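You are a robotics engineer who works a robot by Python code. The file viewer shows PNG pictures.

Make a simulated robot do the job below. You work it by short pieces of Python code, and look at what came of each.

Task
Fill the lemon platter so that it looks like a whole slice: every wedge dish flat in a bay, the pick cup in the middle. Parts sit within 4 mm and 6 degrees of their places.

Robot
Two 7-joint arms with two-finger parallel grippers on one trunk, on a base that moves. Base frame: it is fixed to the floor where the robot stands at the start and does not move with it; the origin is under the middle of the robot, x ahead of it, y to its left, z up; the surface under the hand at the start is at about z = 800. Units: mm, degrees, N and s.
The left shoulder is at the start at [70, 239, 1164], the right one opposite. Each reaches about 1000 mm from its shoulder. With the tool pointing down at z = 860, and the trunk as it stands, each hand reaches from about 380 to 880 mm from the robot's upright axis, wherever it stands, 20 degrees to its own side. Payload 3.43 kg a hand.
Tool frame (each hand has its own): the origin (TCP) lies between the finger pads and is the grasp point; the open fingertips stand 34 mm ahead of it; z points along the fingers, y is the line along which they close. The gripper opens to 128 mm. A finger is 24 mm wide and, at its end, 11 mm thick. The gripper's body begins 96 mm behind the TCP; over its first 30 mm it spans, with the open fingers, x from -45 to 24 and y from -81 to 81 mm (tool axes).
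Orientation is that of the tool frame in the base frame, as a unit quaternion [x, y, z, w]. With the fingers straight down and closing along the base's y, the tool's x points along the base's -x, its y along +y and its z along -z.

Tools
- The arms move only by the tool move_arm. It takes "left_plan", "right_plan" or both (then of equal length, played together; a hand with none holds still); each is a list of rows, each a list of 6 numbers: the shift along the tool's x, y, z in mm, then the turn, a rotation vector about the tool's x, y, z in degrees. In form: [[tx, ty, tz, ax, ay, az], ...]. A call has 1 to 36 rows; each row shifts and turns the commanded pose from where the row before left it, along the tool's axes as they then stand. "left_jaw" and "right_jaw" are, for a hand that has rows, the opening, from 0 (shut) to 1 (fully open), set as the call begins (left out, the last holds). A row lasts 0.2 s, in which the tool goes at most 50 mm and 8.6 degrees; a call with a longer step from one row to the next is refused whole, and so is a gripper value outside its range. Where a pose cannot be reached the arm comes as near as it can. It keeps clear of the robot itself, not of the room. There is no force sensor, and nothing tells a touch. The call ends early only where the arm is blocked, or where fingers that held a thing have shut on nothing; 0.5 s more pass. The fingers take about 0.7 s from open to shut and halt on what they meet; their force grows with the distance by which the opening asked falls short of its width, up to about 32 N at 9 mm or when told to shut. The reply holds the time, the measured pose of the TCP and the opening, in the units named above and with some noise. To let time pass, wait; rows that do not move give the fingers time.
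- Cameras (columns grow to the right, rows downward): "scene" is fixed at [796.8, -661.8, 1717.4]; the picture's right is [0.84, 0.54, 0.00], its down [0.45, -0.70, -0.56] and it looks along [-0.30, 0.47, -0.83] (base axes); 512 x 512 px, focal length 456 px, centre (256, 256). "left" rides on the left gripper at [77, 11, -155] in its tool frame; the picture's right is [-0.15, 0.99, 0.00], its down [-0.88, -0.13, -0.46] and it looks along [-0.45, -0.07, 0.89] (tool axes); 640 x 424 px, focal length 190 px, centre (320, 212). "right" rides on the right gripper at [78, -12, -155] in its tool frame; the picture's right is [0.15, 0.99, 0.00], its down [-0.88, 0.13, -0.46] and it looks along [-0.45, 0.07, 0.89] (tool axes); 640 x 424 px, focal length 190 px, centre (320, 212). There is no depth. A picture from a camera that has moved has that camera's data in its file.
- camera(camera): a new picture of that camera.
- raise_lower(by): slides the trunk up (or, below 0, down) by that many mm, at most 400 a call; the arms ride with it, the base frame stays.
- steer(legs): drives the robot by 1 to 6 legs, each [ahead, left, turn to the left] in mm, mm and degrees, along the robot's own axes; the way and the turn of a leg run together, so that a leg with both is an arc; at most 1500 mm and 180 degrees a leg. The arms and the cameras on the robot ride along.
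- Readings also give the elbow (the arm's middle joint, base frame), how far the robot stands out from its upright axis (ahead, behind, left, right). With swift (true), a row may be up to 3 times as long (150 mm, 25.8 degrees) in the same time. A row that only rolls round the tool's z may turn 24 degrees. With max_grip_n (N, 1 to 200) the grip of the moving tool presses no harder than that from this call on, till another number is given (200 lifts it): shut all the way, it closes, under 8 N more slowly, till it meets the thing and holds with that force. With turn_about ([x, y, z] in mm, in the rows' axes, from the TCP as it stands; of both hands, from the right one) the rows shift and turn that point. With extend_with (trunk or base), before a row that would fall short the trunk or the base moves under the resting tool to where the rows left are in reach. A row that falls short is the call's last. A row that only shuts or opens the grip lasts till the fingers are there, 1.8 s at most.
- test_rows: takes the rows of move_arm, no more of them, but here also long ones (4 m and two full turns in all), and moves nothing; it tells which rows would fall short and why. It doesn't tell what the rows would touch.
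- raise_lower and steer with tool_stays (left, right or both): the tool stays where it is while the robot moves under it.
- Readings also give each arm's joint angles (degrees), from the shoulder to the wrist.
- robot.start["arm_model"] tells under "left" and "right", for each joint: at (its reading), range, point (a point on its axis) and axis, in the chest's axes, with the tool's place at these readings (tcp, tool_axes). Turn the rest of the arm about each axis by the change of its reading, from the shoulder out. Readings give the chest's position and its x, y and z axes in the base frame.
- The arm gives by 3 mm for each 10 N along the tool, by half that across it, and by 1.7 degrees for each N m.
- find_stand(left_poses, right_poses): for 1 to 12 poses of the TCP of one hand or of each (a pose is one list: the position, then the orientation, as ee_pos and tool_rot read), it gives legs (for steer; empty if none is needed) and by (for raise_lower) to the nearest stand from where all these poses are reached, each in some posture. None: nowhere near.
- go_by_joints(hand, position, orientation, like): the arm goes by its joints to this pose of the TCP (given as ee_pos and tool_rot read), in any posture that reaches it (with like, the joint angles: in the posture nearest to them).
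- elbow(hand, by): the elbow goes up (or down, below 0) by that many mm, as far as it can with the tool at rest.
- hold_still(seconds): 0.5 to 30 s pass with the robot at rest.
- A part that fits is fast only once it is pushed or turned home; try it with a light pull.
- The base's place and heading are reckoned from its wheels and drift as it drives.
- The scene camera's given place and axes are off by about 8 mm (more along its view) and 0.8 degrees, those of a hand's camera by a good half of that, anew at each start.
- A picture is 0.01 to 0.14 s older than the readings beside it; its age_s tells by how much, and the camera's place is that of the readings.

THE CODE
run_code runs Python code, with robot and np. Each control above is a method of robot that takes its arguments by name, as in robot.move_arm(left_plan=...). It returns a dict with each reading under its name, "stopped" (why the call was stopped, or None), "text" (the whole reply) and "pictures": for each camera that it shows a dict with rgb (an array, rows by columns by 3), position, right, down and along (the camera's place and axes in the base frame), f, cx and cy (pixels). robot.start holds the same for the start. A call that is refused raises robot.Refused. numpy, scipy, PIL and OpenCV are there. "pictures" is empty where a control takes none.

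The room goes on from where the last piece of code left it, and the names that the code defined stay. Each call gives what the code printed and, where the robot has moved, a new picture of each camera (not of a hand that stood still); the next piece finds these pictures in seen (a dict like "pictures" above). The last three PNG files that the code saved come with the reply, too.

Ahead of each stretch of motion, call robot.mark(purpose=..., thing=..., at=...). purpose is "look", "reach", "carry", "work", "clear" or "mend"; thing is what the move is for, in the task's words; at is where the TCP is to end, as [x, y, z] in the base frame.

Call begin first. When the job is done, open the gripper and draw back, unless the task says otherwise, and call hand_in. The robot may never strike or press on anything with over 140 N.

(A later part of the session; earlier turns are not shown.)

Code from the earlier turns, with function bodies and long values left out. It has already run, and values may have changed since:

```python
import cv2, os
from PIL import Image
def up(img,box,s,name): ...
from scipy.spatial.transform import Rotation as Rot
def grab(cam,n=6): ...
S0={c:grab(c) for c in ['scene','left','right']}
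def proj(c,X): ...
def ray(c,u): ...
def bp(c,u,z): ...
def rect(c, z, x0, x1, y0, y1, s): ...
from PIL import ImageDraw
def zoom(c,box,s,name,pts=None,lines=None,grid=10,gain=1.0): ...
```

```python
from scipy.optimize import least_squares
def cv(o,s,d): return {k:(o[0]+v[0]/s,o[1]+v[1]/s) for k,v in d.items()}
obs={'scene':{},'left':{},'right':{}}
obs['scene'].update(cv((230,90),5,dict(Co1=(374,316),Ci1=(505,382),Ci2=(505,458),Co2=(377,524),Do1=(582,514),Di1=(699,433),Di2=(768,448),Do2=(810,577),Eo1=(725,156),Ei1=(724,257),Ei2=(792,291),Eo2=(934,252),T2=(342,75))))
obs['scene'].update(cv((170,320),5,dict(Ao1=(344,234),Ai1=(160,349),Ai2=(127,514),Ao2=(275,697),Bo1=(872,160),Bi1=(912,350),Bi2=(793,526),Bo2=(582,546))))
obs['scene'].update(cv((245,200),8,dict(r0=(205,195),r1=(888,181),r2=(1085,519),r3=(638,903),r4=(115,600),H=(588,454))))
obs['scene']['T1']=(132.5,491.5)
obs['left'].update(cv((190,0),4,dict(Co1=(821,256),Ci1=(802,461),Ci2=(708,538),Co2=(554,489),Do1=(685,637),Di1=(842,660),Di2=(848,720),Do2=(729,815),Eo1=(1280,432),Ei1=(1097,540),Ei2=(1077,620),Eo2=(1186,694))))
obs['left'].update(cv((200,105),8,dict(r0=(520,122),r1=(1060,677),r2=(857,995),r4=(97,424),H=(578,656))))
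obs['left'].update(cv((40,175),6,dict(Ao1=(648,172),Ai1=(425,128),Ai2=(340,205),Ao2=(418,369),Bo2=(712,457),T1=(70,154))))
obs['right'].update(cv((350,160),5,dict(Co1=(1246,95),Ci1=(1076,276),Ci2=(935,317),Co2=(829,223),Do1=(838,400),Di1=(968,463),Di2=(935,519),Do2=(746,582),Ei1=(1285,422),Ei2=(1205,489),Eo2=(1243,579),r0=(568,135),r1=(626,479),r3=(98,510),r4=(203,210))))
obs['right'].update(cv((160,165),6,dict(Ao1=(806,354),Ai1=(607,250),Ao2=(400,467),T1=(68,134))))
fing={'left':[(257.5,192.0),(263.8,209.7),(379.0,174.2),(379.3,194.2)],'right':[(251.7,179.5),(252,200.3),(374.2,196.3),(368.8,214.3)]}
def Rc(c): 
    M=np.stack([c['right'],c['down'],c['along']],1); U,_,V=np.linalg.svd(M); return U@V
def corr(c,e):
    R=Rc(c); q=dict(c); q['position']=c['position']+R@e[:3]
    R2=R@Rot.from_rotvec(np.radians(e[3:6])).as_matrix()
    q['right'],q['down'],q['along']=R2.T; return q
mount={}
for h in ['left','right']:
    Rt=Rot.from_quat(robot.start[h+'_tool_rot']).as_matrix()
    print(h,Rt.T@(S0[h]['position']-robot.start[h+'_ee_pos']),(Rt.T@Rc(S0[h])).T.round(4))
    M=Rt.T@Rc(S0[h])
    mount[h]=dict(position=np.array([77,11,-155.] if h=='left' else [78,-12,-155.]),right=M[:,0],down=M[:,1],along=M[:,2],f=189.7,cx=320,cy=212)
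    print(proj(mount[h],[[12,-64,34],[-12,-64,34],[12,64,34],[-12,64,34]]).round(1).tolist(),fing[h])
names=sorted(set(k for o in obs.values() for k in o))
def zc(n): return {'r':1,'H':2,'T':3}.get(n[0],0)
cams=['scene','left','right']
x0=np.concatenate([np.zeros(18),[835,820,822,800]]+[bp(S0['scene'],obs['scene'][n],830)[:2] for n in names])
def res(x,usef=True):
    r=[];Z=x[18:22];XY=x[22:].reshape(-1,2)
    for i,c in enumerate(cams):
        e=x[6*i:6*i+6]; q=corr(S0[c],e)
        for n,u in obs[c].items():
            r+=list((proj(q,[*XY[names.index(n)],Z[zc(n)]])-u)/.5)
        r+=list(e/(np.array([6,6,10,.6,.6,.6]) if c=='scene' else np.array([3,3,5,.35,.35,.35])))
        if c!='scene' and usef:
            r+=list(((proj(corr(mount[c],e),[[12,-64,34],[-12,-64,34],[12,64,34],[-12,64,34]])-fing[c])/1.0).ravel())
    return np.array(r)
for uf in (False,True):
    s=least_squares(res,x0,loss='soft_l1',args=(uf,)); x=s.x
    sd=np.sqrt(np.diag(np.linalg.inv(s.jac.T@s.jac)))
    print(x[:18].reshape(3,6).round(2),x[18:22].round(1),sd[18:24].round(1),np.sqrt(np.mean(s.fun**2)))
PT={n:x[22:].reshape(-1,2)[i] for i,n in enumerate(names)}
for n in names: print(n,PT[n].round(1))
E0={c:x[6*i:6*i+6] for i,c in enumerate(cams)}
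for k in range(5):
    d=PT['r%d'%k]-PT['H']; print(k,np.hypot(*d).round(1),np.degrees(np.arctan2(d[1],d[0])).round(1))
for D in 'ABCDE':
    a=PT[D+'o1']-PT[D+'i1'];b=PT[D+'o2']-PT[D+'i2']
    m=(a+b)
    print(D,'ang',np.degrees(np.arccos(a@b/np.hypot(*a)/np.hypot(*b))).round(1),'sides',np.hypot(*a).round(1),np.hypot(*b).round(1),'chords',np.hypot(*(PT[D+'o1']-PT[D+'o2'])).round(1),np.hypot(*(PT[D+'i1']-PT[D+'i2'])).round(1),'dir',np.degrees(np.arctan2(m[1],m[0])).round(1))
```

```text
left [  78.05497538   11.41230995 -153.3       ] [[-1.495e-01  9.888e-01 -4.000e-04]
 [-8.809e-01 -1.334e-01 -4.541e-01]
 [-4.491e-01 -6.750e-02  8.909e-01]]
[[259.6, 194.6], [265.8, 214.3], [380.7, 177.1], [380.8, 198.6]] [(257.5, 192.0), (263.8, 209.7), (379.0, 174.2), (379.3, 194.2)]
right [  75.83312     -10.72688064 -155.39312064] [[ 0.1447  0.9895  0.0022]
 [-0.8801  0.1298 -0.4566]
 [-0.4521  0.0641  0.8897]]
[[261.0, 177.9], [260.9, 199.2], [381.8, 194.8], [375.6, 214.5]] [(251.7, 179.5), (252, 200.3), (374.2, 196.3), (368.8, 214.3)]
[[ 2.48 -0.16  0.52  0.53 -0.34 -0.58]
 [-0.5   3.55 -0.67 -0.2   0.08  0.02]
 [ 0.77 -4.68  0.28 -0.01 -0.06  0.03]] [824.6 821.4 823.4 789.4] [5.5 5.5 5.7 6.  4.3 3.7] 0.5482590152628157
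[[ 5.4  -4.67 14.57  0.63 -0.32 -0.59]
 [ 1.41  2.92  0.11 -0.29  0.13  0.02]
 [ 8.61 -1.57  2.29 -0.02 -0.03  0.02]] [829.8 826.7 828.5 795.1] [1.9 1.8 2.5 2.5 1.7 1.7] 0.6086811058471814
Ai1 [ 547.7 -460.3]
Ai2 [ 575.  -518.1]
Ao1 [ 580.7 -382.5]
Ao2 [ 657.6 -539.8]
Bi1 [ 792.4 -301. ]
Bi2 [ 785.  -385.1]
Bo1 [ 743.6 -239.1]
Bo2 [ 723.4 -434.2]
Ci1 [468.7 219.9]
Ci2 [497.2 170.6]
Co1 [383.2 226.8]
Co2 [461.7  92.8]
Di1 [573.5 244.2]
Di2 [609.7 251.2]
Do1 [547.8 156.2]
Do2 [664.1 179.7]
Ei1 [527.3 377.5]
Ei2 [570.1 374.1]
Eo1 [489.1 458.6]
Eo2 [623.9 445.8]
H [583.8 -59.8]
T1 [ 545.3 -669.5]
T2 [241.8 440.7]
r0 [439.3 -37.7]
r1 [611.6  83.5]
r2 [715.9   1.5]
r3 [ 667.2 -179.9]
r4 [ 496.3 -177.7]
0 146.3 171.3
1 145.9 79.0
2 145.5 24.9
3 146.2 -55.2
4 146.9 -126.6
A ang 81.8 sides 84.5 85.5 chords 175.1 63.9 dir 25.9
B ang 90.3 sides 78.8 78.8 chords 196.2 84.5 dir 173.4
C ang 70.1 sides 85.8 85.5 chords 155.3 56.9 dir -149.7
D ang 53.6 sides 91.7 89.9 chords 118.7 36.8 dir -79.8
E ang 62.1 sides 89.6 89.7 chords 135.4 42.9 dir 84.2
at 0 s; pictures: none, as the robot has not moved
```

```python
from scipy.spatial.transform import Slerp
R0=Rot.from_quat([0,1,0,0])
def RY(yaw): return Rot.from_euler('z',yaw,degrees=True)*R0   # yaw relative to the start orientation
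CMD={'left':[np.array([518.8,64.0,1110.2]),RY(0)],'right':[np.array([429.4,-353.8,1053.5]),RY(0)]}
def to_rows(p,R,poses):
    rows=[]
    for q,Q in poses:
        rows.append([*R.inv().apply(np.asarray(q,float)-p),*np.degrees((R.inv()*Q).as_rotvec())]); p,R=np.asarray(q,float),Q
    return [[float(v) for v in r] for r in rows]
def u2(a): return np.array([np.cos(np.radians(a)),np.sin(np.radians(a))])
DIR=dict(A=25.9,B=173.4,C=-149.7,D=-79.8,E=84.2); BAY=dict(A=-15.15,B=125.15,C=-90.9,D=52,E=202.35)
G={D:(PT[D+'i1']+PT[D+'i2'])/2+47*u2(DIR[D]) for D in DIR}
T={D:PT['H']+95.3*u2(BAY[D]) for D in DIR}
YO=dict(A=-90,B=-270,C=90,D=90,E=-90)
for D in DIR: print(D,G[D].round(),DIR[D]+YO[D],T[D].round(),BAY[D]+YO[D])
def seq(Ds):
    o=[]
    for D in Ds:
        a,b=RY(DIR[D]+YO[D]),RY(BAY[D]+YO[D])
        o+=[([*G[D],920],a),([*G[D],852],a),([*G[D],940],a),([*T[D],940],b),([*T[D],868],b),([*T[D],940],b)]
    return o
print(robot.test_rows(left_plan=to_rows(*CMD['left'],seq('CDE')))['text'])
print(robot.test_rows(right_plan=to_rows(*CMD['right'],seq('AB')))['text'])
cs=corr(S0['scene'],E0['scene']); cl=corr(S0['left'],E0['left'])
print('table back edge',bp(cl,[[518.3,166.7],[433,198]],795).round(),bp(cs,[[396.5,335],[371,511]],795).round())
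print('cup top',[bp(cl,[490.3,40.7],z).round() for z in (860,880,900)])
```

```text
A [ 604. -469.] -64.1 [676. -85.] -105.15
B [ 742. -338.] -96.6 [529.  18.] -144.85
C [442. 172.] -59.69999999999999 [ 582. -155.] -0.9000000000000057
D [600. 201.] 10.200000000000003 [643.  15.] 142
E [553. 423.] -5.799999999999997 [496. -96.] 112.35
every row is in reach
right hand would fall short: row 4, 5, 6, 7, 8, 9, 10, 11, 12 (row 4: joint 1, 2 at its end (1 is at the shoulder); short by 146.0 mm and 15.0 degrees; the last pose is in reach with the trunk moved by 150.0 mm; with extend_with the robot looks for a place from which the rows are in reach)
table back edge [[631. 550. 795.]
 [687. 349. 795.]] [[ 818. -125.  795.]
 [ 916. -463.  795.]]
cup top [array([379., 370., 860.]), array([382., 355., 880.]), array([385., 341., 900.])]
at 0 s; pictures: scene
```

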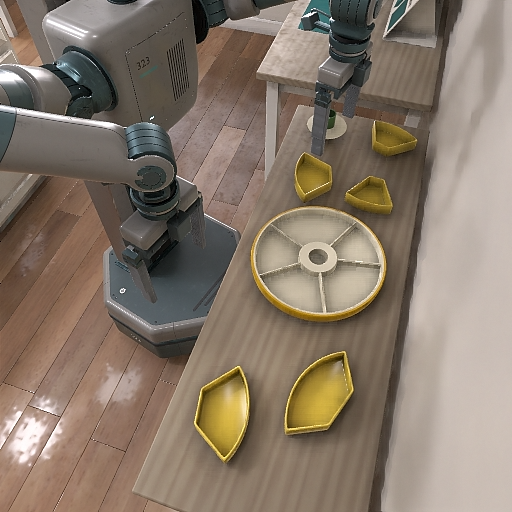

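```python
AM=robot.start['arm_model']; CH=np.array([4.5,-1.1,1163.1])
def fk(h,q,ch=None,pts=False):
    ch=CH if ch is None else ch
    m=AM[h]; R=np.eye(3); t=np.zeros(3); P=[]
    for i in range(7):
        a=np.array(m['axis'][i]); a=a/np.linalg.norm(a); p=np.array(m['point'][i])
        P.append(R@p+t+ch)
        Ri=Rot.from_rotvec(a*np.radians(q[i]-m['at'][i])).as_matrix()
        t=t+R@(p-Ri@p); R=R@Ri
    out=(R@np.array(m['tcp'])+t+ch, Rot.from_matrix(R@np.array(m['tool_axes']).T))
    return (*out,np.array(P)) if pts else out
def ik(h,p,R,q0,ez=None,ch=None):
    lo,hi=np.array(AM[h]['range']).T
    def f(q):
        a,b,P=fk(h,q,ch,True)
        return np.concatenate([a-p,5*np.degrees((b*R.inv()).as_rotvec()),0.01*(q-q0),[0 if ez is None else .05*(P[3,2]-ez)]])
    s=least_squares(f,np.clip(q0,lo+1,hi-1),bounds=(lo,hi)); return s.x,np.abs(s.fun[:6]).max()
for q0 in ([-20.1,128.4,22.5,129.5,-62.3,66.3,-132.0],[80,40,60,100,60,80,0],[80,40,-80,100,-60,80,-60]):
    q=np.array(q0,float); print('from',q0)
    for p,R in seq('AB'):
        q,e=ik('right',np.array(p),R,q); print(np.round(p),q.round(),round(e,1),fk('right',q,pts=True)[2][3].round())
for D in 'AB':
  for k in (1,2,3,4):
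    print(D,k,robot.test_rows(right_plan=to_rows(*CMD['right'],seq(D)[:k]))['text'])
```

```text
from [-20.1, 128.4, 22.5, 129.5, -62.3, 66.3, -132.0]
[ 604. -469.  920.] [-49. 137.  17.  92. -55.  52. -98.] 0.0 [ 332. -526. 1349.]
[ 604. -469.  852.] [-57. 137.  17.  91. -57.  45. -97.] 0.0 [ 357. -523. 1313.]
[ 604. -469.  940.] [-47. 137.  17.  92. -54.  54. -99.] 0.0 [ 324. -526. 1358.]
[676. -85. 940.] [-66. 147.  59. 102. -74.  58. -14.] 63.1 [ 419. -449. 1303.]
[676. -85. 868.] [-66. 147.  51. 105. -77.  48. -13.] 75.9 [ 419. -451. 1298.]
[676. -85. 940.] [-66. 147.  59. 102. -74.  58. -14.] 63.1 [ 419. -449. 1303.]
[ 742. -338.  920.] [-66. 147.  41.  74. -58.  61. -58.] 17.9 [ 419. -455. 1294.]
[ 742. -338.  852.] [-66. 147.  33.  80. -57.  49. -57.] 34.2 [ 418. -458. 1290.]
[ 742. -338.  940.] [-66. 147.  43.  73. -59.  65. -59.] 14.0 [ 419. -454. 1295.]
[529.  18. 940.] [-66. 147.  65. 122. -79.  56.  48.] 95.9 [ 418. -448. 1306.]
[529.  18. 868.] [-66. 147.  57. 124. -85.  47.  49.] 110.9 [ 419. -450. 1301.]
[529.  18. 940.] [-66. 147.  65. 122. -79.  56.  48.] 95.9 [ 418. -448. 1306.]
from [80, 40, 60, 100, 60, 80, 0]
[ 604. -469.  920.] [ 88. -16.  88.  92.  92.  91. 168.] 0.0 [ 490. -150. 1149.]
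[ 604. -469.  852.] [ 83. -16.  91.  91.  97.  87. 169.] 0.0 [ 488. -152. 1110.]
[ 604. -469.  940.] [ 89. -16.  87.  92.  91.  93. 168.] 0.0 [ 491. -150. 1161.]
[676. -85. 940.] [121. -23. 147. 116. 110.  57. 172.] 136.5 [ 428.  -88. 1348.]
[676. -85. 868.] [113. -23. 147. 111. 115.  56. 172.] 132.4 [ 451.  -88. 1295.]
[676. -85. 940.] [121. -23. 147. 116. 110.  57. 172.] 136.5 [ 428.  -88. 1348.]
[ 742. -338.  920.] [120. -13. 147. 104. 102.  34. 172.] 124.0 [ 450. -161. 1350.]
[ 742. -338.  852.] [113. -13. 147. 100. 106.  34. 172.] 114.2 [ 470. -162. 1302.]
[ 742. -338.  940.] [122. -13. 147. 105. 101.  34. 172.] 127.4 [ 443. -160. 1363.]
[529.  18. 940.] [117. -23. 147. 144. 122.  79. 172.] 216.9 [ 439.  -88. 1324.]
[529.  18. 868.] [110. -23. 147. 144. 126.  82. 172.] 217.8 [ 457.  -88. 1276.]
[529.  18. 940.] [117. -23. 147. 144. 122.  79. 172.] 216.9 [ 439.  -88. 1324.]
from [80, 40, -80, 100, -60, 80, -60]
[ 604. -469.  920.] [ 87.  63. -88.  92. -91.  90. -86.] 0.0 [ 295. -606. 1157.]
[ 604. -469.  852.] [ 82.  62. -90.  91. -94.  83. -87.] 0.0 [ 297. -603. 1132.]
[ 604. -469.  940.] [ 89.  63. -87.  92. -90.  92. -86.] 0.0 [ 295. -606. 1164.]
[676. -85. 940.] [ 90.  21. -88.  82. -90.  92. -14.] 0.0 [ 482. -362. 1164.]
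[676. -85. 868.] [ 84.  21. -90.  81. -95.  87. -15.] 0.0 [ 481. -360. 1125.]
[676. -85. 940.] [ 90.  21. -88.  82. -90.  92. -14.] 0.0 [ 482. -362. 1164.]
[ 742. -338.  920.] [ 88.  37. -88.  66. -91.  90. -54.] 0.0 [ 432. -472. 1156.]
[ 742. -338.  852.] [ 83.  36. -89.  65. -93.  85. -55.] 0.0 [ 432. -468. 1122.]
[ 742. -338.  940.] [ 90.  37. -88.  66. -91.  92. -54.] 0.0 [ 432. -472. 1166.]
[529.  18. 940.] [ 90.  15. -88. 104. -89.  91.  54.] 0.0 [ 493. -318. 1167.]
[529.  18. 868.] [ 84.  15. -93. 104. -96.  87.  54.] 0.0 [ 491. -317. 1123.]
[529.  18. 940.] [ 90.  15. -88. 104. -89.  91.  54.] 0.0 [ 493. -318. 1167.]
A 1 every row is in reach
A 2 every row is in reach
A 3 every row is in reach
A 4 right hand would fall short: row 4 (row 4: joint 1, 2 at its end (1 is at the shoulder); short by 146.0 mm and 15.0 degrees; another posture of the arm reaches the last pose; with extend_with the robot looks for a place from which the rows are in reach)
B 1 right hand would fall short: row 1 (row 1: joint 1, 2 at its end (1 is at the shoulder); short by 30.0 mm and 8.0 degrees; another posture of the arm reaches the last pose; with extend_with the robot looks for a place from which the rows are in reach)
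B 2 right hand would fall short: row 1, 2 (row 1: joint 1, 2 at its end (1 is at the shoulder); short by 30.0 mm and 8.0 degrees; another posture of the arm reaches the last pose; with extend_with the robot looks for a place from which the rows are in reach)
B 3 right hand would fall short: row 1, 2, 3 (row 1: joint 1, 2 at its end (1 is at the shoulder); short by 30.0 mm and 8.0 degrees; another posture of the arm reaches the last pose; with extend_with the robot looks for a place from which the rows are in reach)
B 4 right hand would fall short: row 1, 2, 3, 4 (row 1: joint 1, 2 at its end (1 is at the shoulder); short by 30.0 mm and 8.0 degrees; the last pose is in reach with the trunk moved by 150.0 mm; with extend_with the robot looks for a place from which the rows are in reach)
at 0 s; pictures: scene
```

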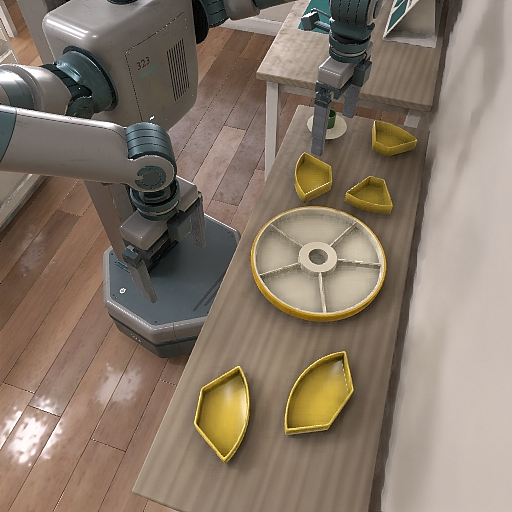

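```python
YAW={'left':0.,'right':0.}
LOG=[]; VIEWS=[]
def curve(pts,rad):
    pts=[np.asarray(p,float) for p in pts]; out=[pts[0]]
    for i in range(1,len(pts)-1):
        a,b,c=pts[i-1:i+2]; la,lc=np.linalg.norm(a-b),np.linalg.norm(c-b)
        r=rad[i-1] if hasattr(rad,'__len__') else rad
        ra,rc=(r if hasattr(r,'__len__') else (r,r))
        p=b+(a-b)/la*min(ra,la*(1 if i==1 else .5)); q=b+(c-b)/lc*min(rc,lc*(1 if i==len(pts)-2 else .5))
        for t in np.linspace(0,1,25): out.append((1-t)**2*p+2*t*(1-t)*b+t*t*q)
    out.append(pts[-1]); out=np.array(out)
    s=np.r_[0,np.cumsum(np.linalg.norm(np.diff(out,axis=0),axis=1)+1e-9)]
    return out,s
def path(h,pts,yaw=None,rad=50,v=40,w=8.0,skip=(0,0),nmin=2,Rend=None):
    p0,Rs=CMD[h]; yaw=YAW[h] if yaw is None else yaw
    Re=RY(yaw) if Rend is None else Rend
    t0=(RY(YAW[h]).inv()*Rs).as_rotvec(); t1=(RY(yaw).inv()*Re).as_rotvec()
    out,s=curve([p0]+list(pts),rad); L=s[-1]
    ss=np.linspace(0,L,600); P=np.stack([np.interp(ss,s,out[:,k]) for k in range(3)],1)
    a=np.clip((ss-skip[0])/max(L-skip[0]-skip[1],1e-9),0,1); a=.5*a+.5*a*a*(3-2*a)
    Y=YAW[h]+(yaw-YAW[h])*a
    c=np.r_[0,np.cumsum(np.maximum(np.diff(ss)/v,np.abs(np.diff(Y))/w))]
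    n=nmin
    while True:
        k=np.arange(n); sp=np.minimum(1,np.minimum((k+.8)/2.5,(n-k-.4)/3))
        if sp.sum()>=c[-1]: break
        n+=1
    cc=np.cumsum(sp)/sp.sum()*c[-1]
    poses=[]
    for x in cc:
        aa=np.interp(x,c,a)
        poses.append((np.array([np.interp(x,c,P[:,k]) for k in range(3)]),RY(np.interp(x,c,Y))*Rot.from_rotvec(t0+(t1-t0)*aa)))
    return poses,yaw
def go(h,pts,yaw=None,jaw=None,grip=None,**kw):
    poses,yaw=path(h,pts,yaw,**kw); rows=to_rows(*CMD[h],poses)
    a={h+'_plan':rows}
    if jaw is not None: a[h+'_jaw']=jaw
    if grip is not None: a['max_grip_n']=grip
    r=robot.move_arm(**a)
    CMD[h]=list(poses[-1]); YAW[h]=yaw
    rep(h,r,len(rows)); return r
def rep(h,r,n=0):
    LOG.append((h,CMD[h][0].copy(),CMD[h][1],r))
    print(h,'rows',n,'stopped',r['stopped'],'t',r['clock'],'cmd',CMD[h][0].round(1),'read-cmd',(np.array(r[h+'_ee_pos'])-CMD[h][0]).round(1),np.degrees((Rot.from_quat(r[h+'_tool_rot'])*CMD[h][1].inv()).as_rotvec()).round(2),'gap',r[h+'_finger_gap'],'q',r[h+'_joint angles'])
robot.mark(purpose='reach',thing='wedge dish',at=[*map(float,G['C']),853.])
r=go('left',[[*G['C'],985],[*G['C'],908]],yaw=-59.7,rad=70)
print(r['text']); print(r['pictures'].keys())
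V1=grab('left'); print({k:V1[k] for k in ['position','right','down','along']})
zoom(V1,(0,0,640,424),2,'a.png',grid=50)
```

```text
left rows 11 stopped None t 3.5 cmd [442.3 171.5 908. ] read-cmd [-0.7  1.6  1.6] [0.16 0.04 0.27] gap 128.1 q [87.0, 43.3, -89.3, 133.2, -92.5, 90.6, -149.5]
clock: 3.5
left_ee_pos: [441.6, 173.1, 909.6]
left_tool_rot: [0.496, 0.869, 0.001, -0.001]
left_finger_gap: 128.1
left_joint angles: [87.0, 43.3, -89.3, 133.2, -92.5, 90.6, -149.5]
left_elbow: [403.6, 508.4, 1143.5]
right_ee_pos: [427.9, -353.6, 1053.2]
right_tool_rot: [-0.001, 1.0, 0.002, -0.001]
right_finger_gap: 128.2
right_joint angles: [-20.2, 128.2, 22.7, 129.4, -62.2, 66.6, -132.0]
right_elbow: [193.1, -566.9, 1410.5]
left joints allow a turn about the tool's z of: [20.0, -320.0]
trunk travel left (down, up): [-644.0, 296.0]
robot x, y, heading: [2.9, 1.4, -0.2]
stands out: [517.0, 299.0, 578.0, 656.0]
chest position: [3.1, 0.3, 1162.8]
chest axes: [[1.0, 0.0, -0.0032], [0.0, 1.0, 0.0005], [0.0032, -0.0005, 1.0]]
dict_keys([])
{'position': array([ 410.3,  245.5, 1064.6]), 'right': array([ 9.258e-01,  3.781e-01, -1.000e-04]), 'down': array([ 0.3374, -0.8263,  0.451 ]), 'along': array([ 0.1704, -0.4176, -0.8925])}
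at 4 s; pictures: scene, left, a.png
```

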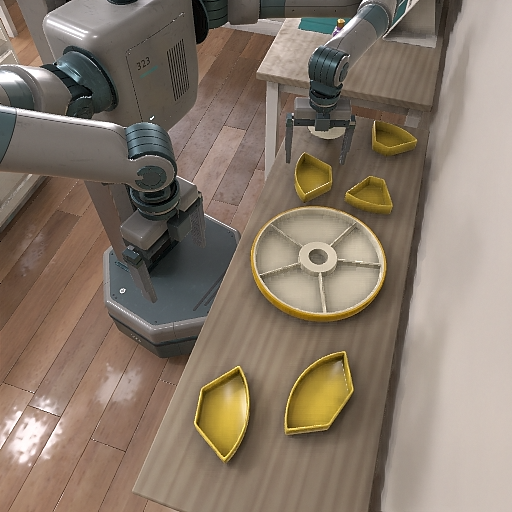

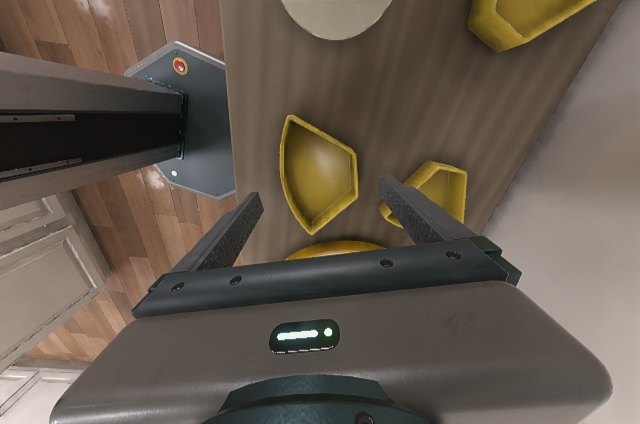

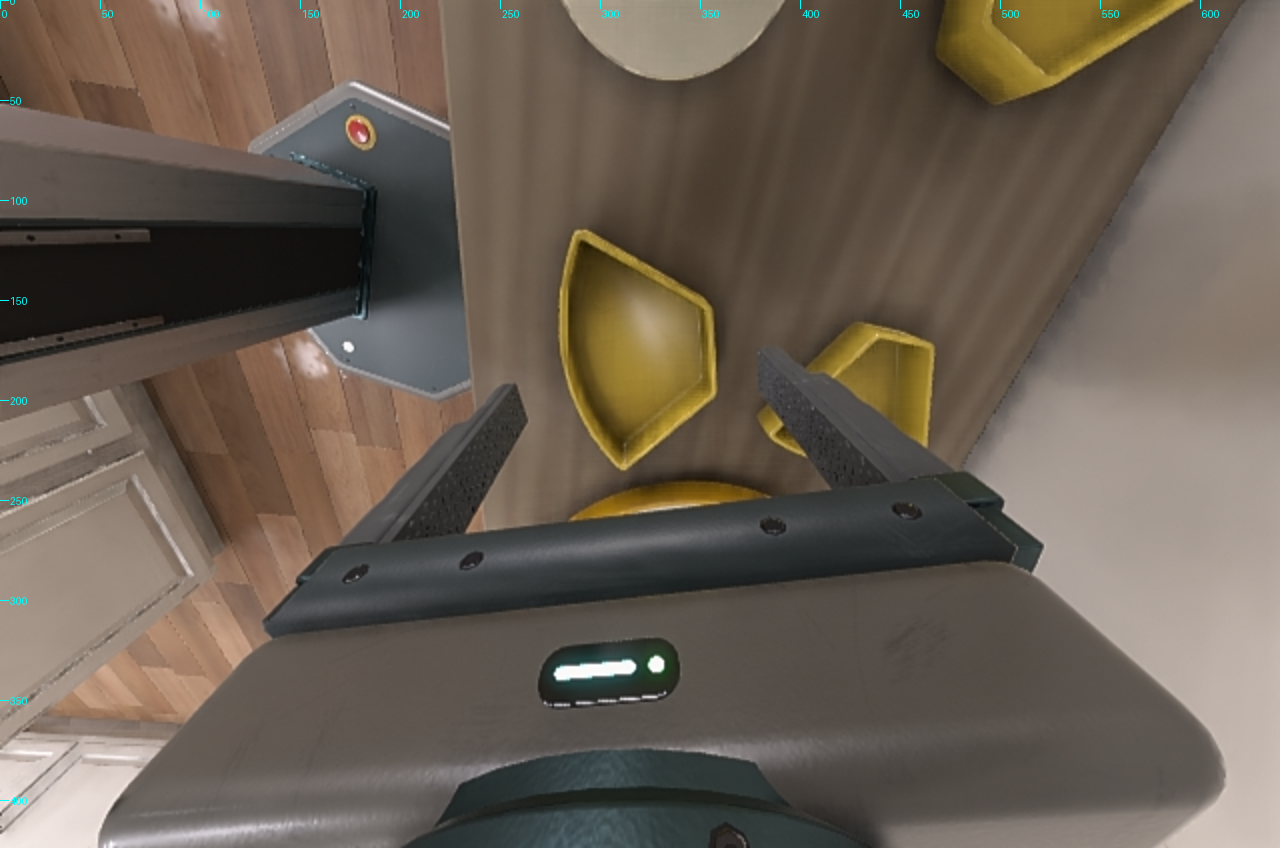

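```python
zoom(V1,(255,105,395,245),8,'a.png')
zoom(V1,(455,0,615,70),8,'b.png',gain=1.4)
S1=grab('scene')
zoom(S1,(270,80,430,220),7,'c.png')
R1=grab('right',2); print(R1['position'],R1['along'],R1['right'],seen['left']['position'])
print(cv2.phaseCorrelate(S0['right']['flt'][:170,:,1].copy(),R1['flt'][:170,:,1].copy()))
```

```text
[ 352.5 -365.2 1208.6] [ 0.4493  0.0692 -0.8907] [-0.1467  0.9892  0.0027] [ 410.3  245.5 1064.6]
((-0.25525278132431595, 0.11972430169470272), 0.9540124171081634)
at 4 s; pictures: a.png, b.png, c.png
```

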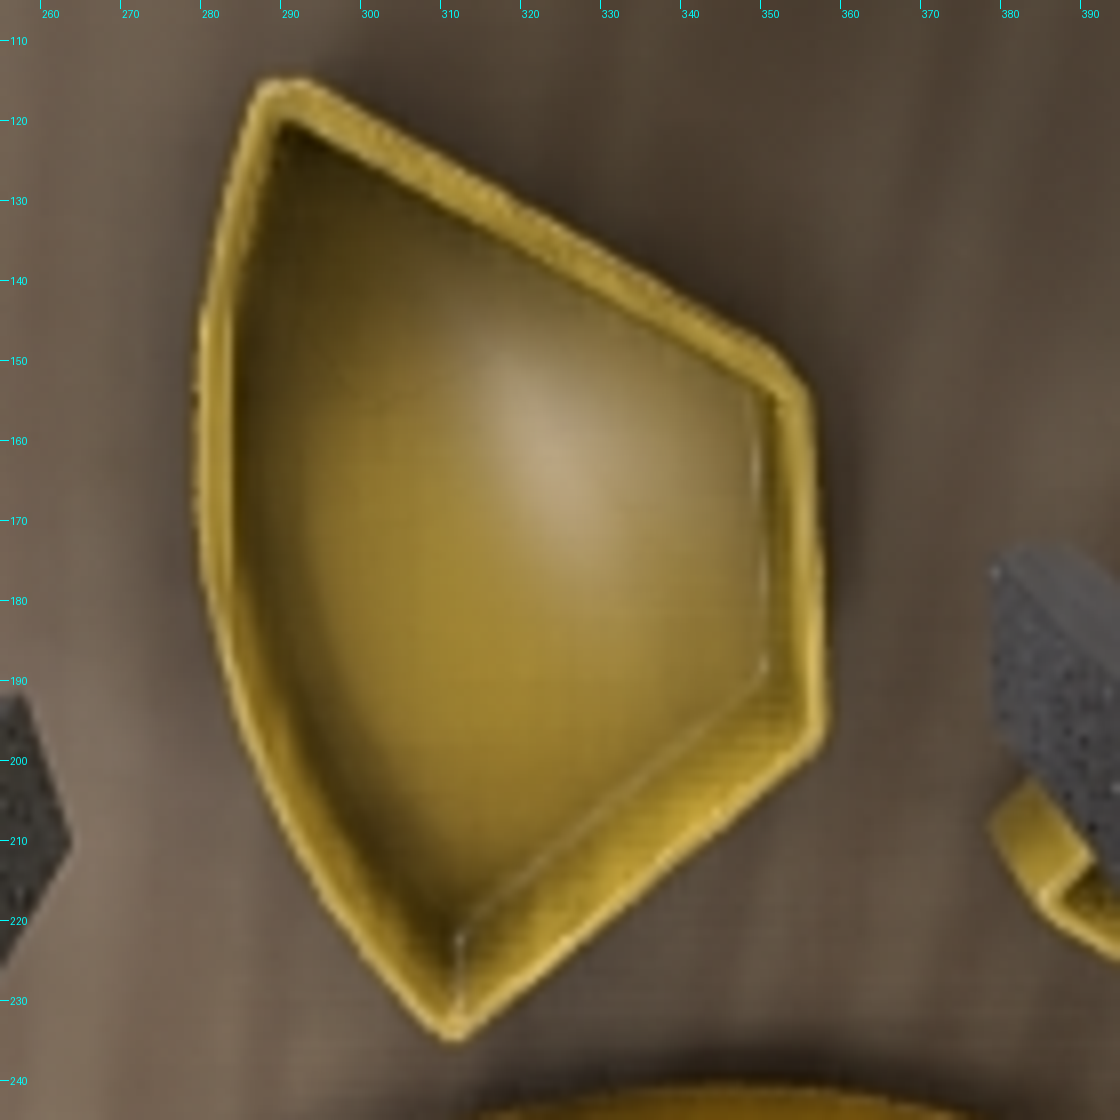

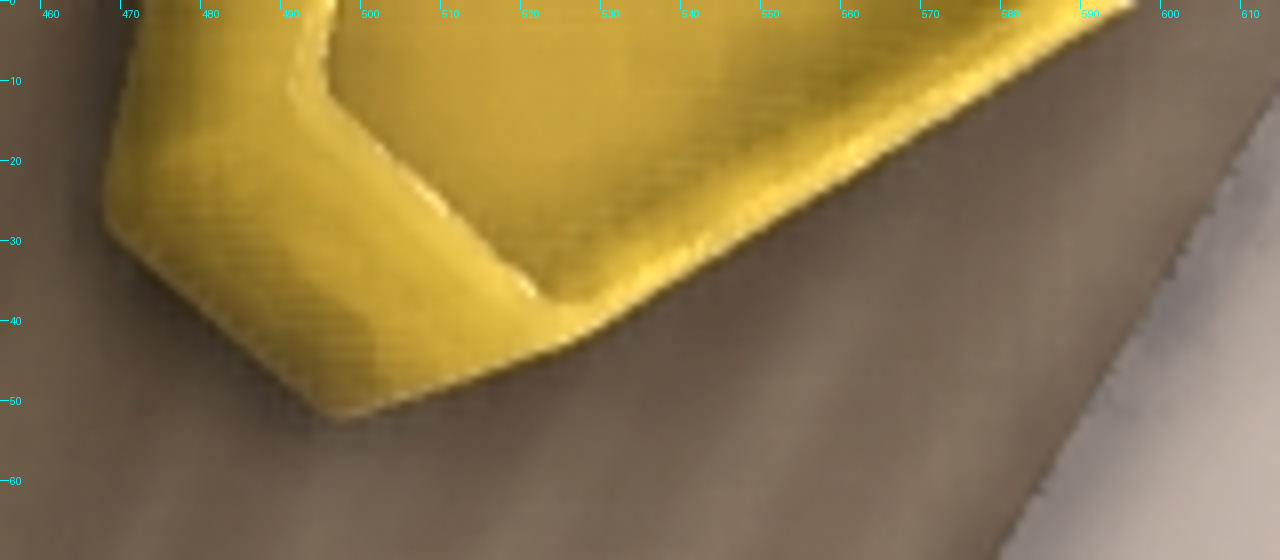

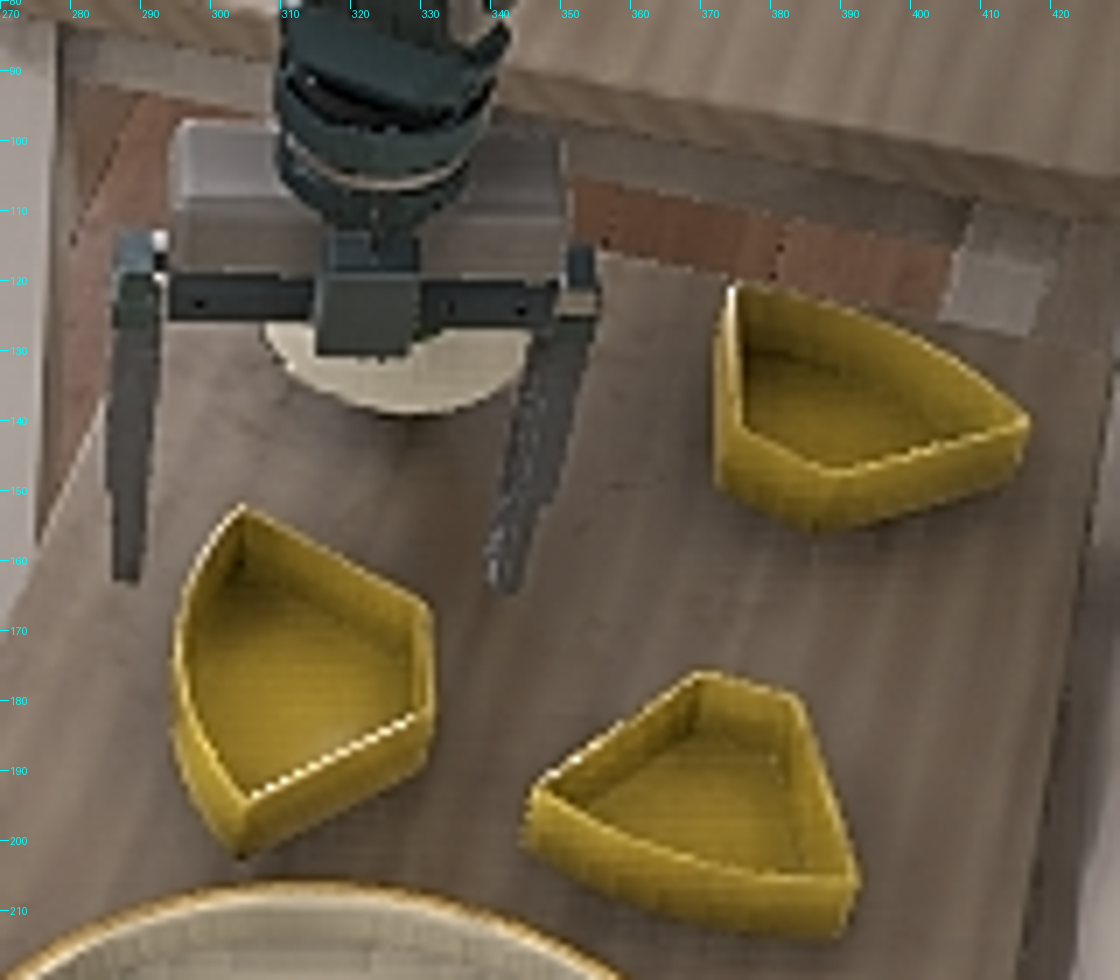

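```python
src=r'''
from scipy.spatial import ConvexHull
from scipy.ndimage import map_coordinates, gaussian_filter1d
PAR={};PRI={}
def par(n,v,sd,m=None):
    PAR[n]=np.atleast_1d(np.array(v,float)); PRI[n]=(PAR[n].copy() if m is None else np.zeros_like(PAR[n])+m,np.zeros_like(PAR[n])+sd)
def mk_mount(s):
    p=np.array([77.5,11.5*s,-155.]); al=np.array([-0.4497,-0.0667*s,0.8907]); al/=np.linalg.norm(al)
    rt=np.array([-0.1468*s,0.9892,0]); rt-=al*(rt@al); rt/=np.linalg.norm(rt)
    return dict(position=p,right=rt,down=np.cross(al,rt),along=al,f=189.7,cx=320,cy=212)
mount={'left':mk_mount(1),'right':mk_mount(-1)}
def tool_of(v,h):
    R=Rc(v)@Rc(mount[h]).T; return v['position']-R@mount[h]['position'],R
VW={}
def add_view(n,v,kind,objs,gap=128,excl=()):
    v=dict(v); v.update(kind=kind,objs=objs,name=n); f=v['flt']
    v['ch']={'y':(f[...,0]+f[...,1])/2-f[...,2],'l':f@np.array([.3,.59,.11]),'b':f[...,2],'g':f[...,1]-(f[...,0]+f[...,2])/2,'r':f[...,0]}
    m=np.zeros(f.shape[:2],np.uint8)
    if kind!='scene':
        c=corr(mount[kind],PAR['e_'+kind]); g=gap/2
        for s in (1,-1):
            B=[[x,s*y,z] for z,t,w in ((34,10,11.5),(-20,19,13),(-96,20,13)) for x in (-w,w) for y in (g,g+t)]
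            cv2.fillConvexPoly(m,cv2.convexHull(proj(c,B).round().astype(np.int32)),1)
        cv2.fillConvexPoly(m,np.array({'left':[(128,310),(162,272),(485,234),(640,330),(640,424),(30,424)],'right':[(85,285),(135,246),(478,284),(570,424),(0,424),(0,370)]}[kind],np.int32),1)
        m=cv2.dilate(m,np.ones((7,7),np.uint8)); v['tool']=tool_of(v,kind)
        par('v_'+n,np.zeros(6),[.4,.4,.4,.07,.07,.07])
    else: par('v_'+n,np.zeros(6),1e-3)
    for e in excl: cv2.fillPoly(m,[np.array(e,np.int32)],1)
    m[:4]=1;m[-4:]=1;m[:,:4]=1;m[:,-4:]=1
    v['mask']=m; v['R']=Rc(v); VW[n]=v
def camof(v,P=None):
    P=P or PAR; e=P['e_'+v['kind']]+P['v_'+v['name']]
    R=v['R']@cv2.Rodrigues(np.radians(e[3:]))[0]
    return dict(position=v['position']+v['R']@e[:3],right=R[:,0],down=R[:,1],along=R[:,2],f=v['f'],cx=v['cx'],cy=v['cy'])
def outline(a,R,d,s,corner=False):
    a=np.radians(a); hi=d*np.tan(a)-s/np.cos(a); b=a-np.arcsin(s/R)
    I=np.array([d,hi]);O=R*np.array([np.cos(b),np.sin(b)]);F=np.array([1,-1])
    def t(n,m): return np.linspace(0 if corner else m,1 if corner else 1-m,n)[:,None]
    an=-b+2*b*t(44,.04)
    X=np.concatenate([I*F+(O-I)*F*t(26,.07),R*np.c_[np.cos(an),np.sin(an)],O+(I-O)*t(26,.07),I+(I*F-I)*t(14,.12)])
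    Tn=np.concatenate([np.tile((O-I)*F,(26,1)),np.c_[-np.sin(an),np.cos(an)],np.tile(I-O,(26,1)),np.tile([0,-1.],(14,1))])
    return X,Tn/np.linalg.norm(Tn,axis=1)[:,None]
MID=95.3
def dish_frame(key,v,P):
    p=P[key]
    if len(p)==3:
        return np.array([p[0],p[1],P['z_'+key.split('_')[1]][0]]),cv2.Rodrigues(np.radians([0,0,p[2]]))[0]
    R=cv2.Rodrigues(np.radians([0,0,p[5]]))[0]@cv2.Rodrigues(np.radians([p[3],p[4],0]))[0]
    if 'hand' in key:
        t,Q=v['tool']; Q=Q@np.diag([-1,1,-1.]); return t+Q@p[:3],Q@R
    return p[:3],R
def dish_pts(key,v,P,corner=False):
    R,d,s,H,tp=P['dish']; a=P['a_'+key[0]][0]
    X,Tn=outline(a,R,d,s,corner); X2,_=outline(a,R-tp,d+tp,s+tp,corner); n=len(X)
    X=np.r_[np.c_[X,np.zeros(n)],np.c_[X2,-H*np.ones(n)]]-[MID,0,0]; Tn=np.tile(np.c_[Tn,np.zeros(n)],(2,1))
    t,Q=dish_frame(key,v,P); return X@Q.T+t,Tn@Q.T
def circ(c,r,z,n):
    a=np.arange(n)*2*np.pi/n
    return np.c_[c[0]+r*np.cos(a),c[1]+r*np.sin(a),np.full(n,z)],np.c_[-np.sin(a),np.cos(a),0*a]
def ribs(key,P):
    X=[];Tn=[]
    for a in P['ribs']+P[key][2]:
        u=u2(a); r=np.linspace(52,138,22)[:,None]
        X.append(np.c_[P[key][:2]+r*u,np.full(22,P['z_rib'][0])]);Tn.append(np.tile([*u,0],(22,1)))
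    return np.concatenate(X),np.concatenate(Tn)
def feats(key,v):
    # (name, function, parameters, channel, polarity outward, mode)
    if key[0]=='P':
        return [('ring',lambda P:circ(P[key],*P['ring'],150),[key,'ring'],'y',1,None),
                ('hole',lambda P:circ(P[key],P['hub'][0],P['hub'][2],36),[key,'hub'],'l',1,None),
                ('hub',lambda P:circ(P[key],P['hub'][1],P['hub'][2],60),[key,'hub'],'l',-1,None),
                ('rim',lambda P:circ(P[key],*P['rim'],150),[key,'rim'],'l',1,None),
                ('ribs',lambda P:ribs(key,P),[key,'ribs','z_rib'],'l',0,None)]
    if key=='S': return [('stand',lambda P:circ(P['S'],P['S'][2],P['S'][3],60),['S'],'l',-1,None)]
    if key[0]=='K': return [('cup',lambda P:cup_pts(key,v,P),[key,'cup'],'g',-1,'hull')]
    return [('dish',lambda P:dish_pts(key,v,P),[key,'dish','a_'+key[0]]+(['z_'+key.split('_')[1]] if len(PAR[key])==3 else []),'y',-1,'hull')]
def hulld(U,u):
    E=ConvexHull(U).equations; return (u@E[:,:2].T+E[:,2]).max(1)
def measure(v,rng):
    c=camof(v); out=[]
    occ={k:(dish_pts(k,v,PAR,True)[0] if k[0]!='K' else cup_pts(k,v,PAR)[0]) for k in v['objs'] if k[0] in 'ABCDEK'}
    for key in v['objs']:
        for nm,fn,ps,ch,pol,mode in feats(key,v):
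            if (key,nm) in v.get('skip',()): continue
            X,Tn=fn(PAR); u=proj(c,X); t=proj(c,X+.1*Tn)-u; t/=np.linalg.norm(t,axis=1)[:,None]; n=np.c_[-t[:,1],t[:,0]]
            Hh,W=v['mask'].shape; ok=(u[:,0]>0)&(u[:,0]<W-1)&(u[:,1]>0)&(u[:,1]<Hh-1)&((X-c['position'])@c['along']>20)
            ok[ok]&=v['mask'][u[ok,1].astype(int),u[ok,0].astype(int)]==0
            if not ok.any(): continue
            if mode=='hull': ok&=hulld(proj(c,occ[key]),u)>-.08
            for k,Xo in occ.items():
                if k!=key and ((Xo-c['position'])@c['along']).min()>10: ok&=hulld(proj(c,Xo),u)>2.5
            idx=np.where(ok)[0]
            if len(idx)<3: continue
            s=np.arange(-rng-2,rng+2.01,.125); q=u[idx,None]+s[None,:,None]*n[idx,None]
            pr=map_coordinates(v['ch'][ch],[q[...,1]-.5,q[...,0]-.5],order=1,mode='nearest')
            g=pol*gaussian_filter1d(pr,5,axis=1,order=1)*8 if pol else -np.gradient(gaussian_filter1d(pr,7,axis=1,order=1),axis=1)*64
            g=g[:,16:-16]; j=g.argmax(1); good=(j>0)&(j<g.shape[1]-1)&(g.max(1)>(2 if ch=='g' else 4))
            if good.sum()<3: continue
            idx=idx[good]; um=u[idx]+s[16:-16][j[good]][:,None]*n[idx]
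            sg=.5 if nm in('dish','stand','hole','cup') else .8
            def f(P,fn=fn,idx=idx,um=um,nn=n[idx],sg=sg): return ((proj(camof(v,P),fn(P)[0][idx])-um)*nn).sum(1)/sg
            out.append(dict(f=f,ps=ps+['e_'+v['kind'],'v_'+v['name']],um=um,name=(v['name'],key,nm),sg=sg))
    v['blocks']=out; return out
EXTRA=[]
def solve(blocks,free=None,it=3):
    global COV
    ns=[n for n in PAR if any(n in b['ps'] for b in blocks) and (free is None or n in free)]
    off=dict(zip(ns,np.r_[0,np.cumsum([len(PAR[n]) for n in ns])])); N=sum(len(PAR[n]) for n in ns)
    for _ in range(it):
        A=np.zeros((N,N));g=np.zeros(N)
        for n in ns:
            i=off[n]+np.arange(len(PAR[n])); A[i,i]+=1/PRI[n][1]**2; g[i]+=(PAR[n]-PRI[n][0])/PRI[n][1]**2
        for b in blocks:
            r=b['f'](PAR); J=[];I=[]
            for n in b['ps']:
                if n not in off: continue
                for k in range(len(PAR[n])):
                    PAR[n][k]+=1e-3; J.append((b['f'](PAR)-r)/1e-3); PAR[n][k]-=1e-3; I.append(off[n]+k)
            if not J: continue
            J=np.array(J); w=1/(1+(r/(1. if 'um' in b else 3.))**2)
            A[np.ix_(I,I)]+=(J*w)@J.T; g[I]+=(J*w)@r
        d=-np.linalg.solve(A,g)
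        for n in ns: PAR[n]+=d[off[n]:off[n]+len(PAR[n])]
    C=np.sqrt(np.diag(np.linalg.inv(A))); COV={n:C[off[n]:off[n]+len(PAR[n])] for n in ns}
def fit(vs,rngs=(4,2.5,1.5),free=None,others=True):
    for rg in rngs:
        for n in vs: measure(VW[n],rg)
        solve(sum([VW[n].get('blocks',[]) for n in (VW if others else vs)],[])+(EXTRA if others else []),free)
def stats(vs):
    for n in vs: print(n,' '.join('%s/%s n%d %.2f±%.2f'%(*b['name'][1:],len(b['um']),np.median(b['f'](PAR))*b['sg'],1.48*np.median(np.abs(b['f'](PAR)))*b['sg']) for b in VW[n]['blocks']))
def show(ns):
    for n in ns: print(n,PAR[n].round(2),'sd',COV[n].round(2) if n in COV else '')
def over(n,box,s,name,extra=()):
    v=VW[n];c=camof(v);L=list(extra)
    for key in v['objs']:
        for nm,fn,ps,ch,pol,mode in feats(key,v):
            X=dish_pts(key,v,PAR,True)[0] if nm=='dish' else fn(PAR)[0]
            if ((X-c['position'])@c['along']).min()<10: continue
            u=proj(c,X)
            L+= np.split(u,2) if nm in('dish','cup') else np.split(u,5) if nm=='ribs' else [np.r_[u,u[:1]]]
    zoom(v,box,s,name,pts=np.concatenate([b['um'] for b in v.get('blocks',[])]+[np.zeros((0,2))]),lines=L,grid=20)
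'''
exec(src)
np.set_printoptions(suppress=True,linewidth=160)
par('e_scene',E0['scene'],[6,6,10,.6,.6,.6],0)
for h in ('left','right'): par('e_'+h,E0[h],[4,4,5,.4,.4,.4],0)
par('dish',[144,46.8,4.1,35,0],[5,5,3,8,2]); par('z_t',830,30)
for D,a in dict(A=40.05,B=46.15,C=35.7,D=27.05,E=31.05).items():
    par('a_'+D,a,3); par(D+'_t',[*G[D],DIR[D]],30)
par('P0',[*PT['H'],0],[30,30,1e-3]); par('ribs',[171.3,79,24.9,-55.2,-126.6],5); par('z_rib',827,20)
par('ring',[151,830],20); par('rim',[146.5,830],20); par('hub',[22,44,828.5],20); par('S',[382,355,57,830],30)
par('tip',[11.5,34],[1,.7])
for h in ('left','right'):
    def f(P,h=h):
        w,z=P['tip']; return ((proj(corr(mount[h],P['e_'+h]),[[w,-64,z],[-w,-64,z],[w,64,z],[-w,64,z]])-fing[h])/.6).ravel()
    EXTRA.append(dict(f=f,ps=['tip','e_'+h]))
ALL=[D+'_t' for D in 'ABCDE']+['P0','S']
add_view('s0',S0['scene'],'scene',ALL,excl=[[(313,100),(338,100),(338,130),(328,132),(324,158),(308,156)]])
add_view('l0',S0['left'],'left',ALL,excl=[[(495,20),(510,20),(510,50),(495,50)]]); add_view('r0',S0['right'],'right',ALL); add_view('l1',V1,'left',['C_t','D_t','E_t','S'])
import time; t0=time.time()
fit(list(VW),(4,3,2,1.5)); print(time.time()-t0)
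stats(VW); show(PAR)
for b in EXTRA: print((b['f'](PAR)*.6).round(1))
over('l0',(80,0,530,260),3,'a.png'); over('l1',(260,0,620,260),4,'b.png'); over('s0',(180,100,430,470),4,'c.png')
```

```text
1.5302340984344482
s0 A_t/dish n112 -0.00±0.18 B_t/dish n113 -0.00±0.18 C_t/dish n105 0.12±0.18 D_t/dish n110 0.12±0.18 E_t/dish n110 -0.12±0.18 P0/ring n150 0.12±0.19 P0/hole n36 0.01±0.19 P0/hub n56 0.12±0.19 P0/rim n140 -0.11±0.36 P0/ribs n110 0.12±0.37 S/stand n36 0.00±0.20
l0 A_t/dish n114 0.00±0.17 B_t/dish n36 -0.13±0.19 C_t/dish n115 -0.12±0.19 D_t/dish n89 -0.00±0.19 E_t/dish n110 0.13±0.19 P0/ring n132 -0.01±0.17 P0/hole n36 0.02±0.20 P0/hub n51 -0.12±0.36 P0/rim n114 -0.11±0.37 P0/ribs n87 0.00±0.36 S/stand n53 0.00±0.19
r0 A_t/dish n74 0.01±0.09 B_t/dish n32 -0.01±0.10 C_t/dish n112 0.00±0.18 D_t/dish n110 -0.12±0.19 E_t/dish n95 -0.14±0.20 P0/ring n94 0.00±0.18 P0/hole n10 0.08±0.19 P0/hub n23 0.12±0.56 P0/rim n88 0.13±0.35 P0/ribs n51 -0.00±0.19 S/stand n17 -0.00±0.19
l1 C_t/dish n110 -0.00±0.18 D_t/dish n44 0.01±0.16 E_t/dish n34 0.00±0.17 S/stand n18 -0.00±0.17
e_scene [ 6.26  1.43 15.87  0.95 -0.37 -0.5 ] sd [1.66 1.33 1.62 0.06 0.08 0.08]
e_left [ 1.36  3.7  -0.69 -0.25  0.1   0.08] sd [0.41 0.55 0.95 0.09 0.07 0.09]
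e_right [ 6.61 -1.24  3.24  0.08  0.21  0.03] sd [0.46 0.55 0.96 0.09 0.08 0.09]
dish [145.95  47.09   4.01  29.88   0.99] sd [0.82 0.84 0.5  0.19 0.12]
z_t [829.68] sd [1.04]
a_A [39.96] sd [0.13]
A_t [ 602.   -469.62   25.59] sd [1.09 0.85 0.16]
a_B [46.] sd [0.15]
B_t [ 742.73 -339.15  174.01] sd [1.27 0.69 0.16]
a_C [36.13] sd [0.11]
C_t [ 443.    172.62 -150.02] sd [0.91 0.64 0.13]
a_D [27.14] sd [0.14]
D_t [600.16 203.94 -79.56] sd [0.6  1.02 0.21]
a_E [30.97] sd [0.13]
E_t [553.55 422.77  84.74] sd [0.77 1.09 0.19]
P0 [583.54 -59.85   0.  ] sd [0.5 0.4 0. ]
ribs [ 171.34   79.49   25.24  -55.35 -127.08] sd [0.19 0.19 0.24 0.26 0.22]
z_rib [826.33] sd [1.07]
ring [151.42 826.77] sd [0.23 1.06]
rim [146.94 827.69] sd [0.23 1.06]
hub [ 22.17  44.24 828.53] sd [0.16 0.2  1.07]
S [381.51 360.51  58.06 833.64] sd [0.71 0.7  0.15 1.08]
tip [11.14 33.9 ] sd [0.24 0.68]
v_s0 [ 0.  0.  0.  0. -0. -0.] sd [0. 0. 0. 0. 0. 0.]
v_l0 [ 0.24 -0.07 -0.55  0.02  0.07 -0.  ] sd [0.34 0.35 0.31 0.06 0.06 0.05]
v_r0 [-0.   -0.24  0.15  0.03 -0.   -0.02] sd [0.39 0.38 0.39 0.07 0.07 0.07]
v_l1 [ 0.26  0.28  0.35 -0.05 -0.01  0.01] sd [0.36 0.37 0.31 0.06 0.06 0.06]
[ 0.3 -0.5 -0.1  0.1 -0.8 -0.  -0.9 -0.1]
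[-0.2 -0.  -0.2 -0.7  0.4  0.5  0.2  0.9]
at 4 s; pictures: a.png, b.png, c.png
```

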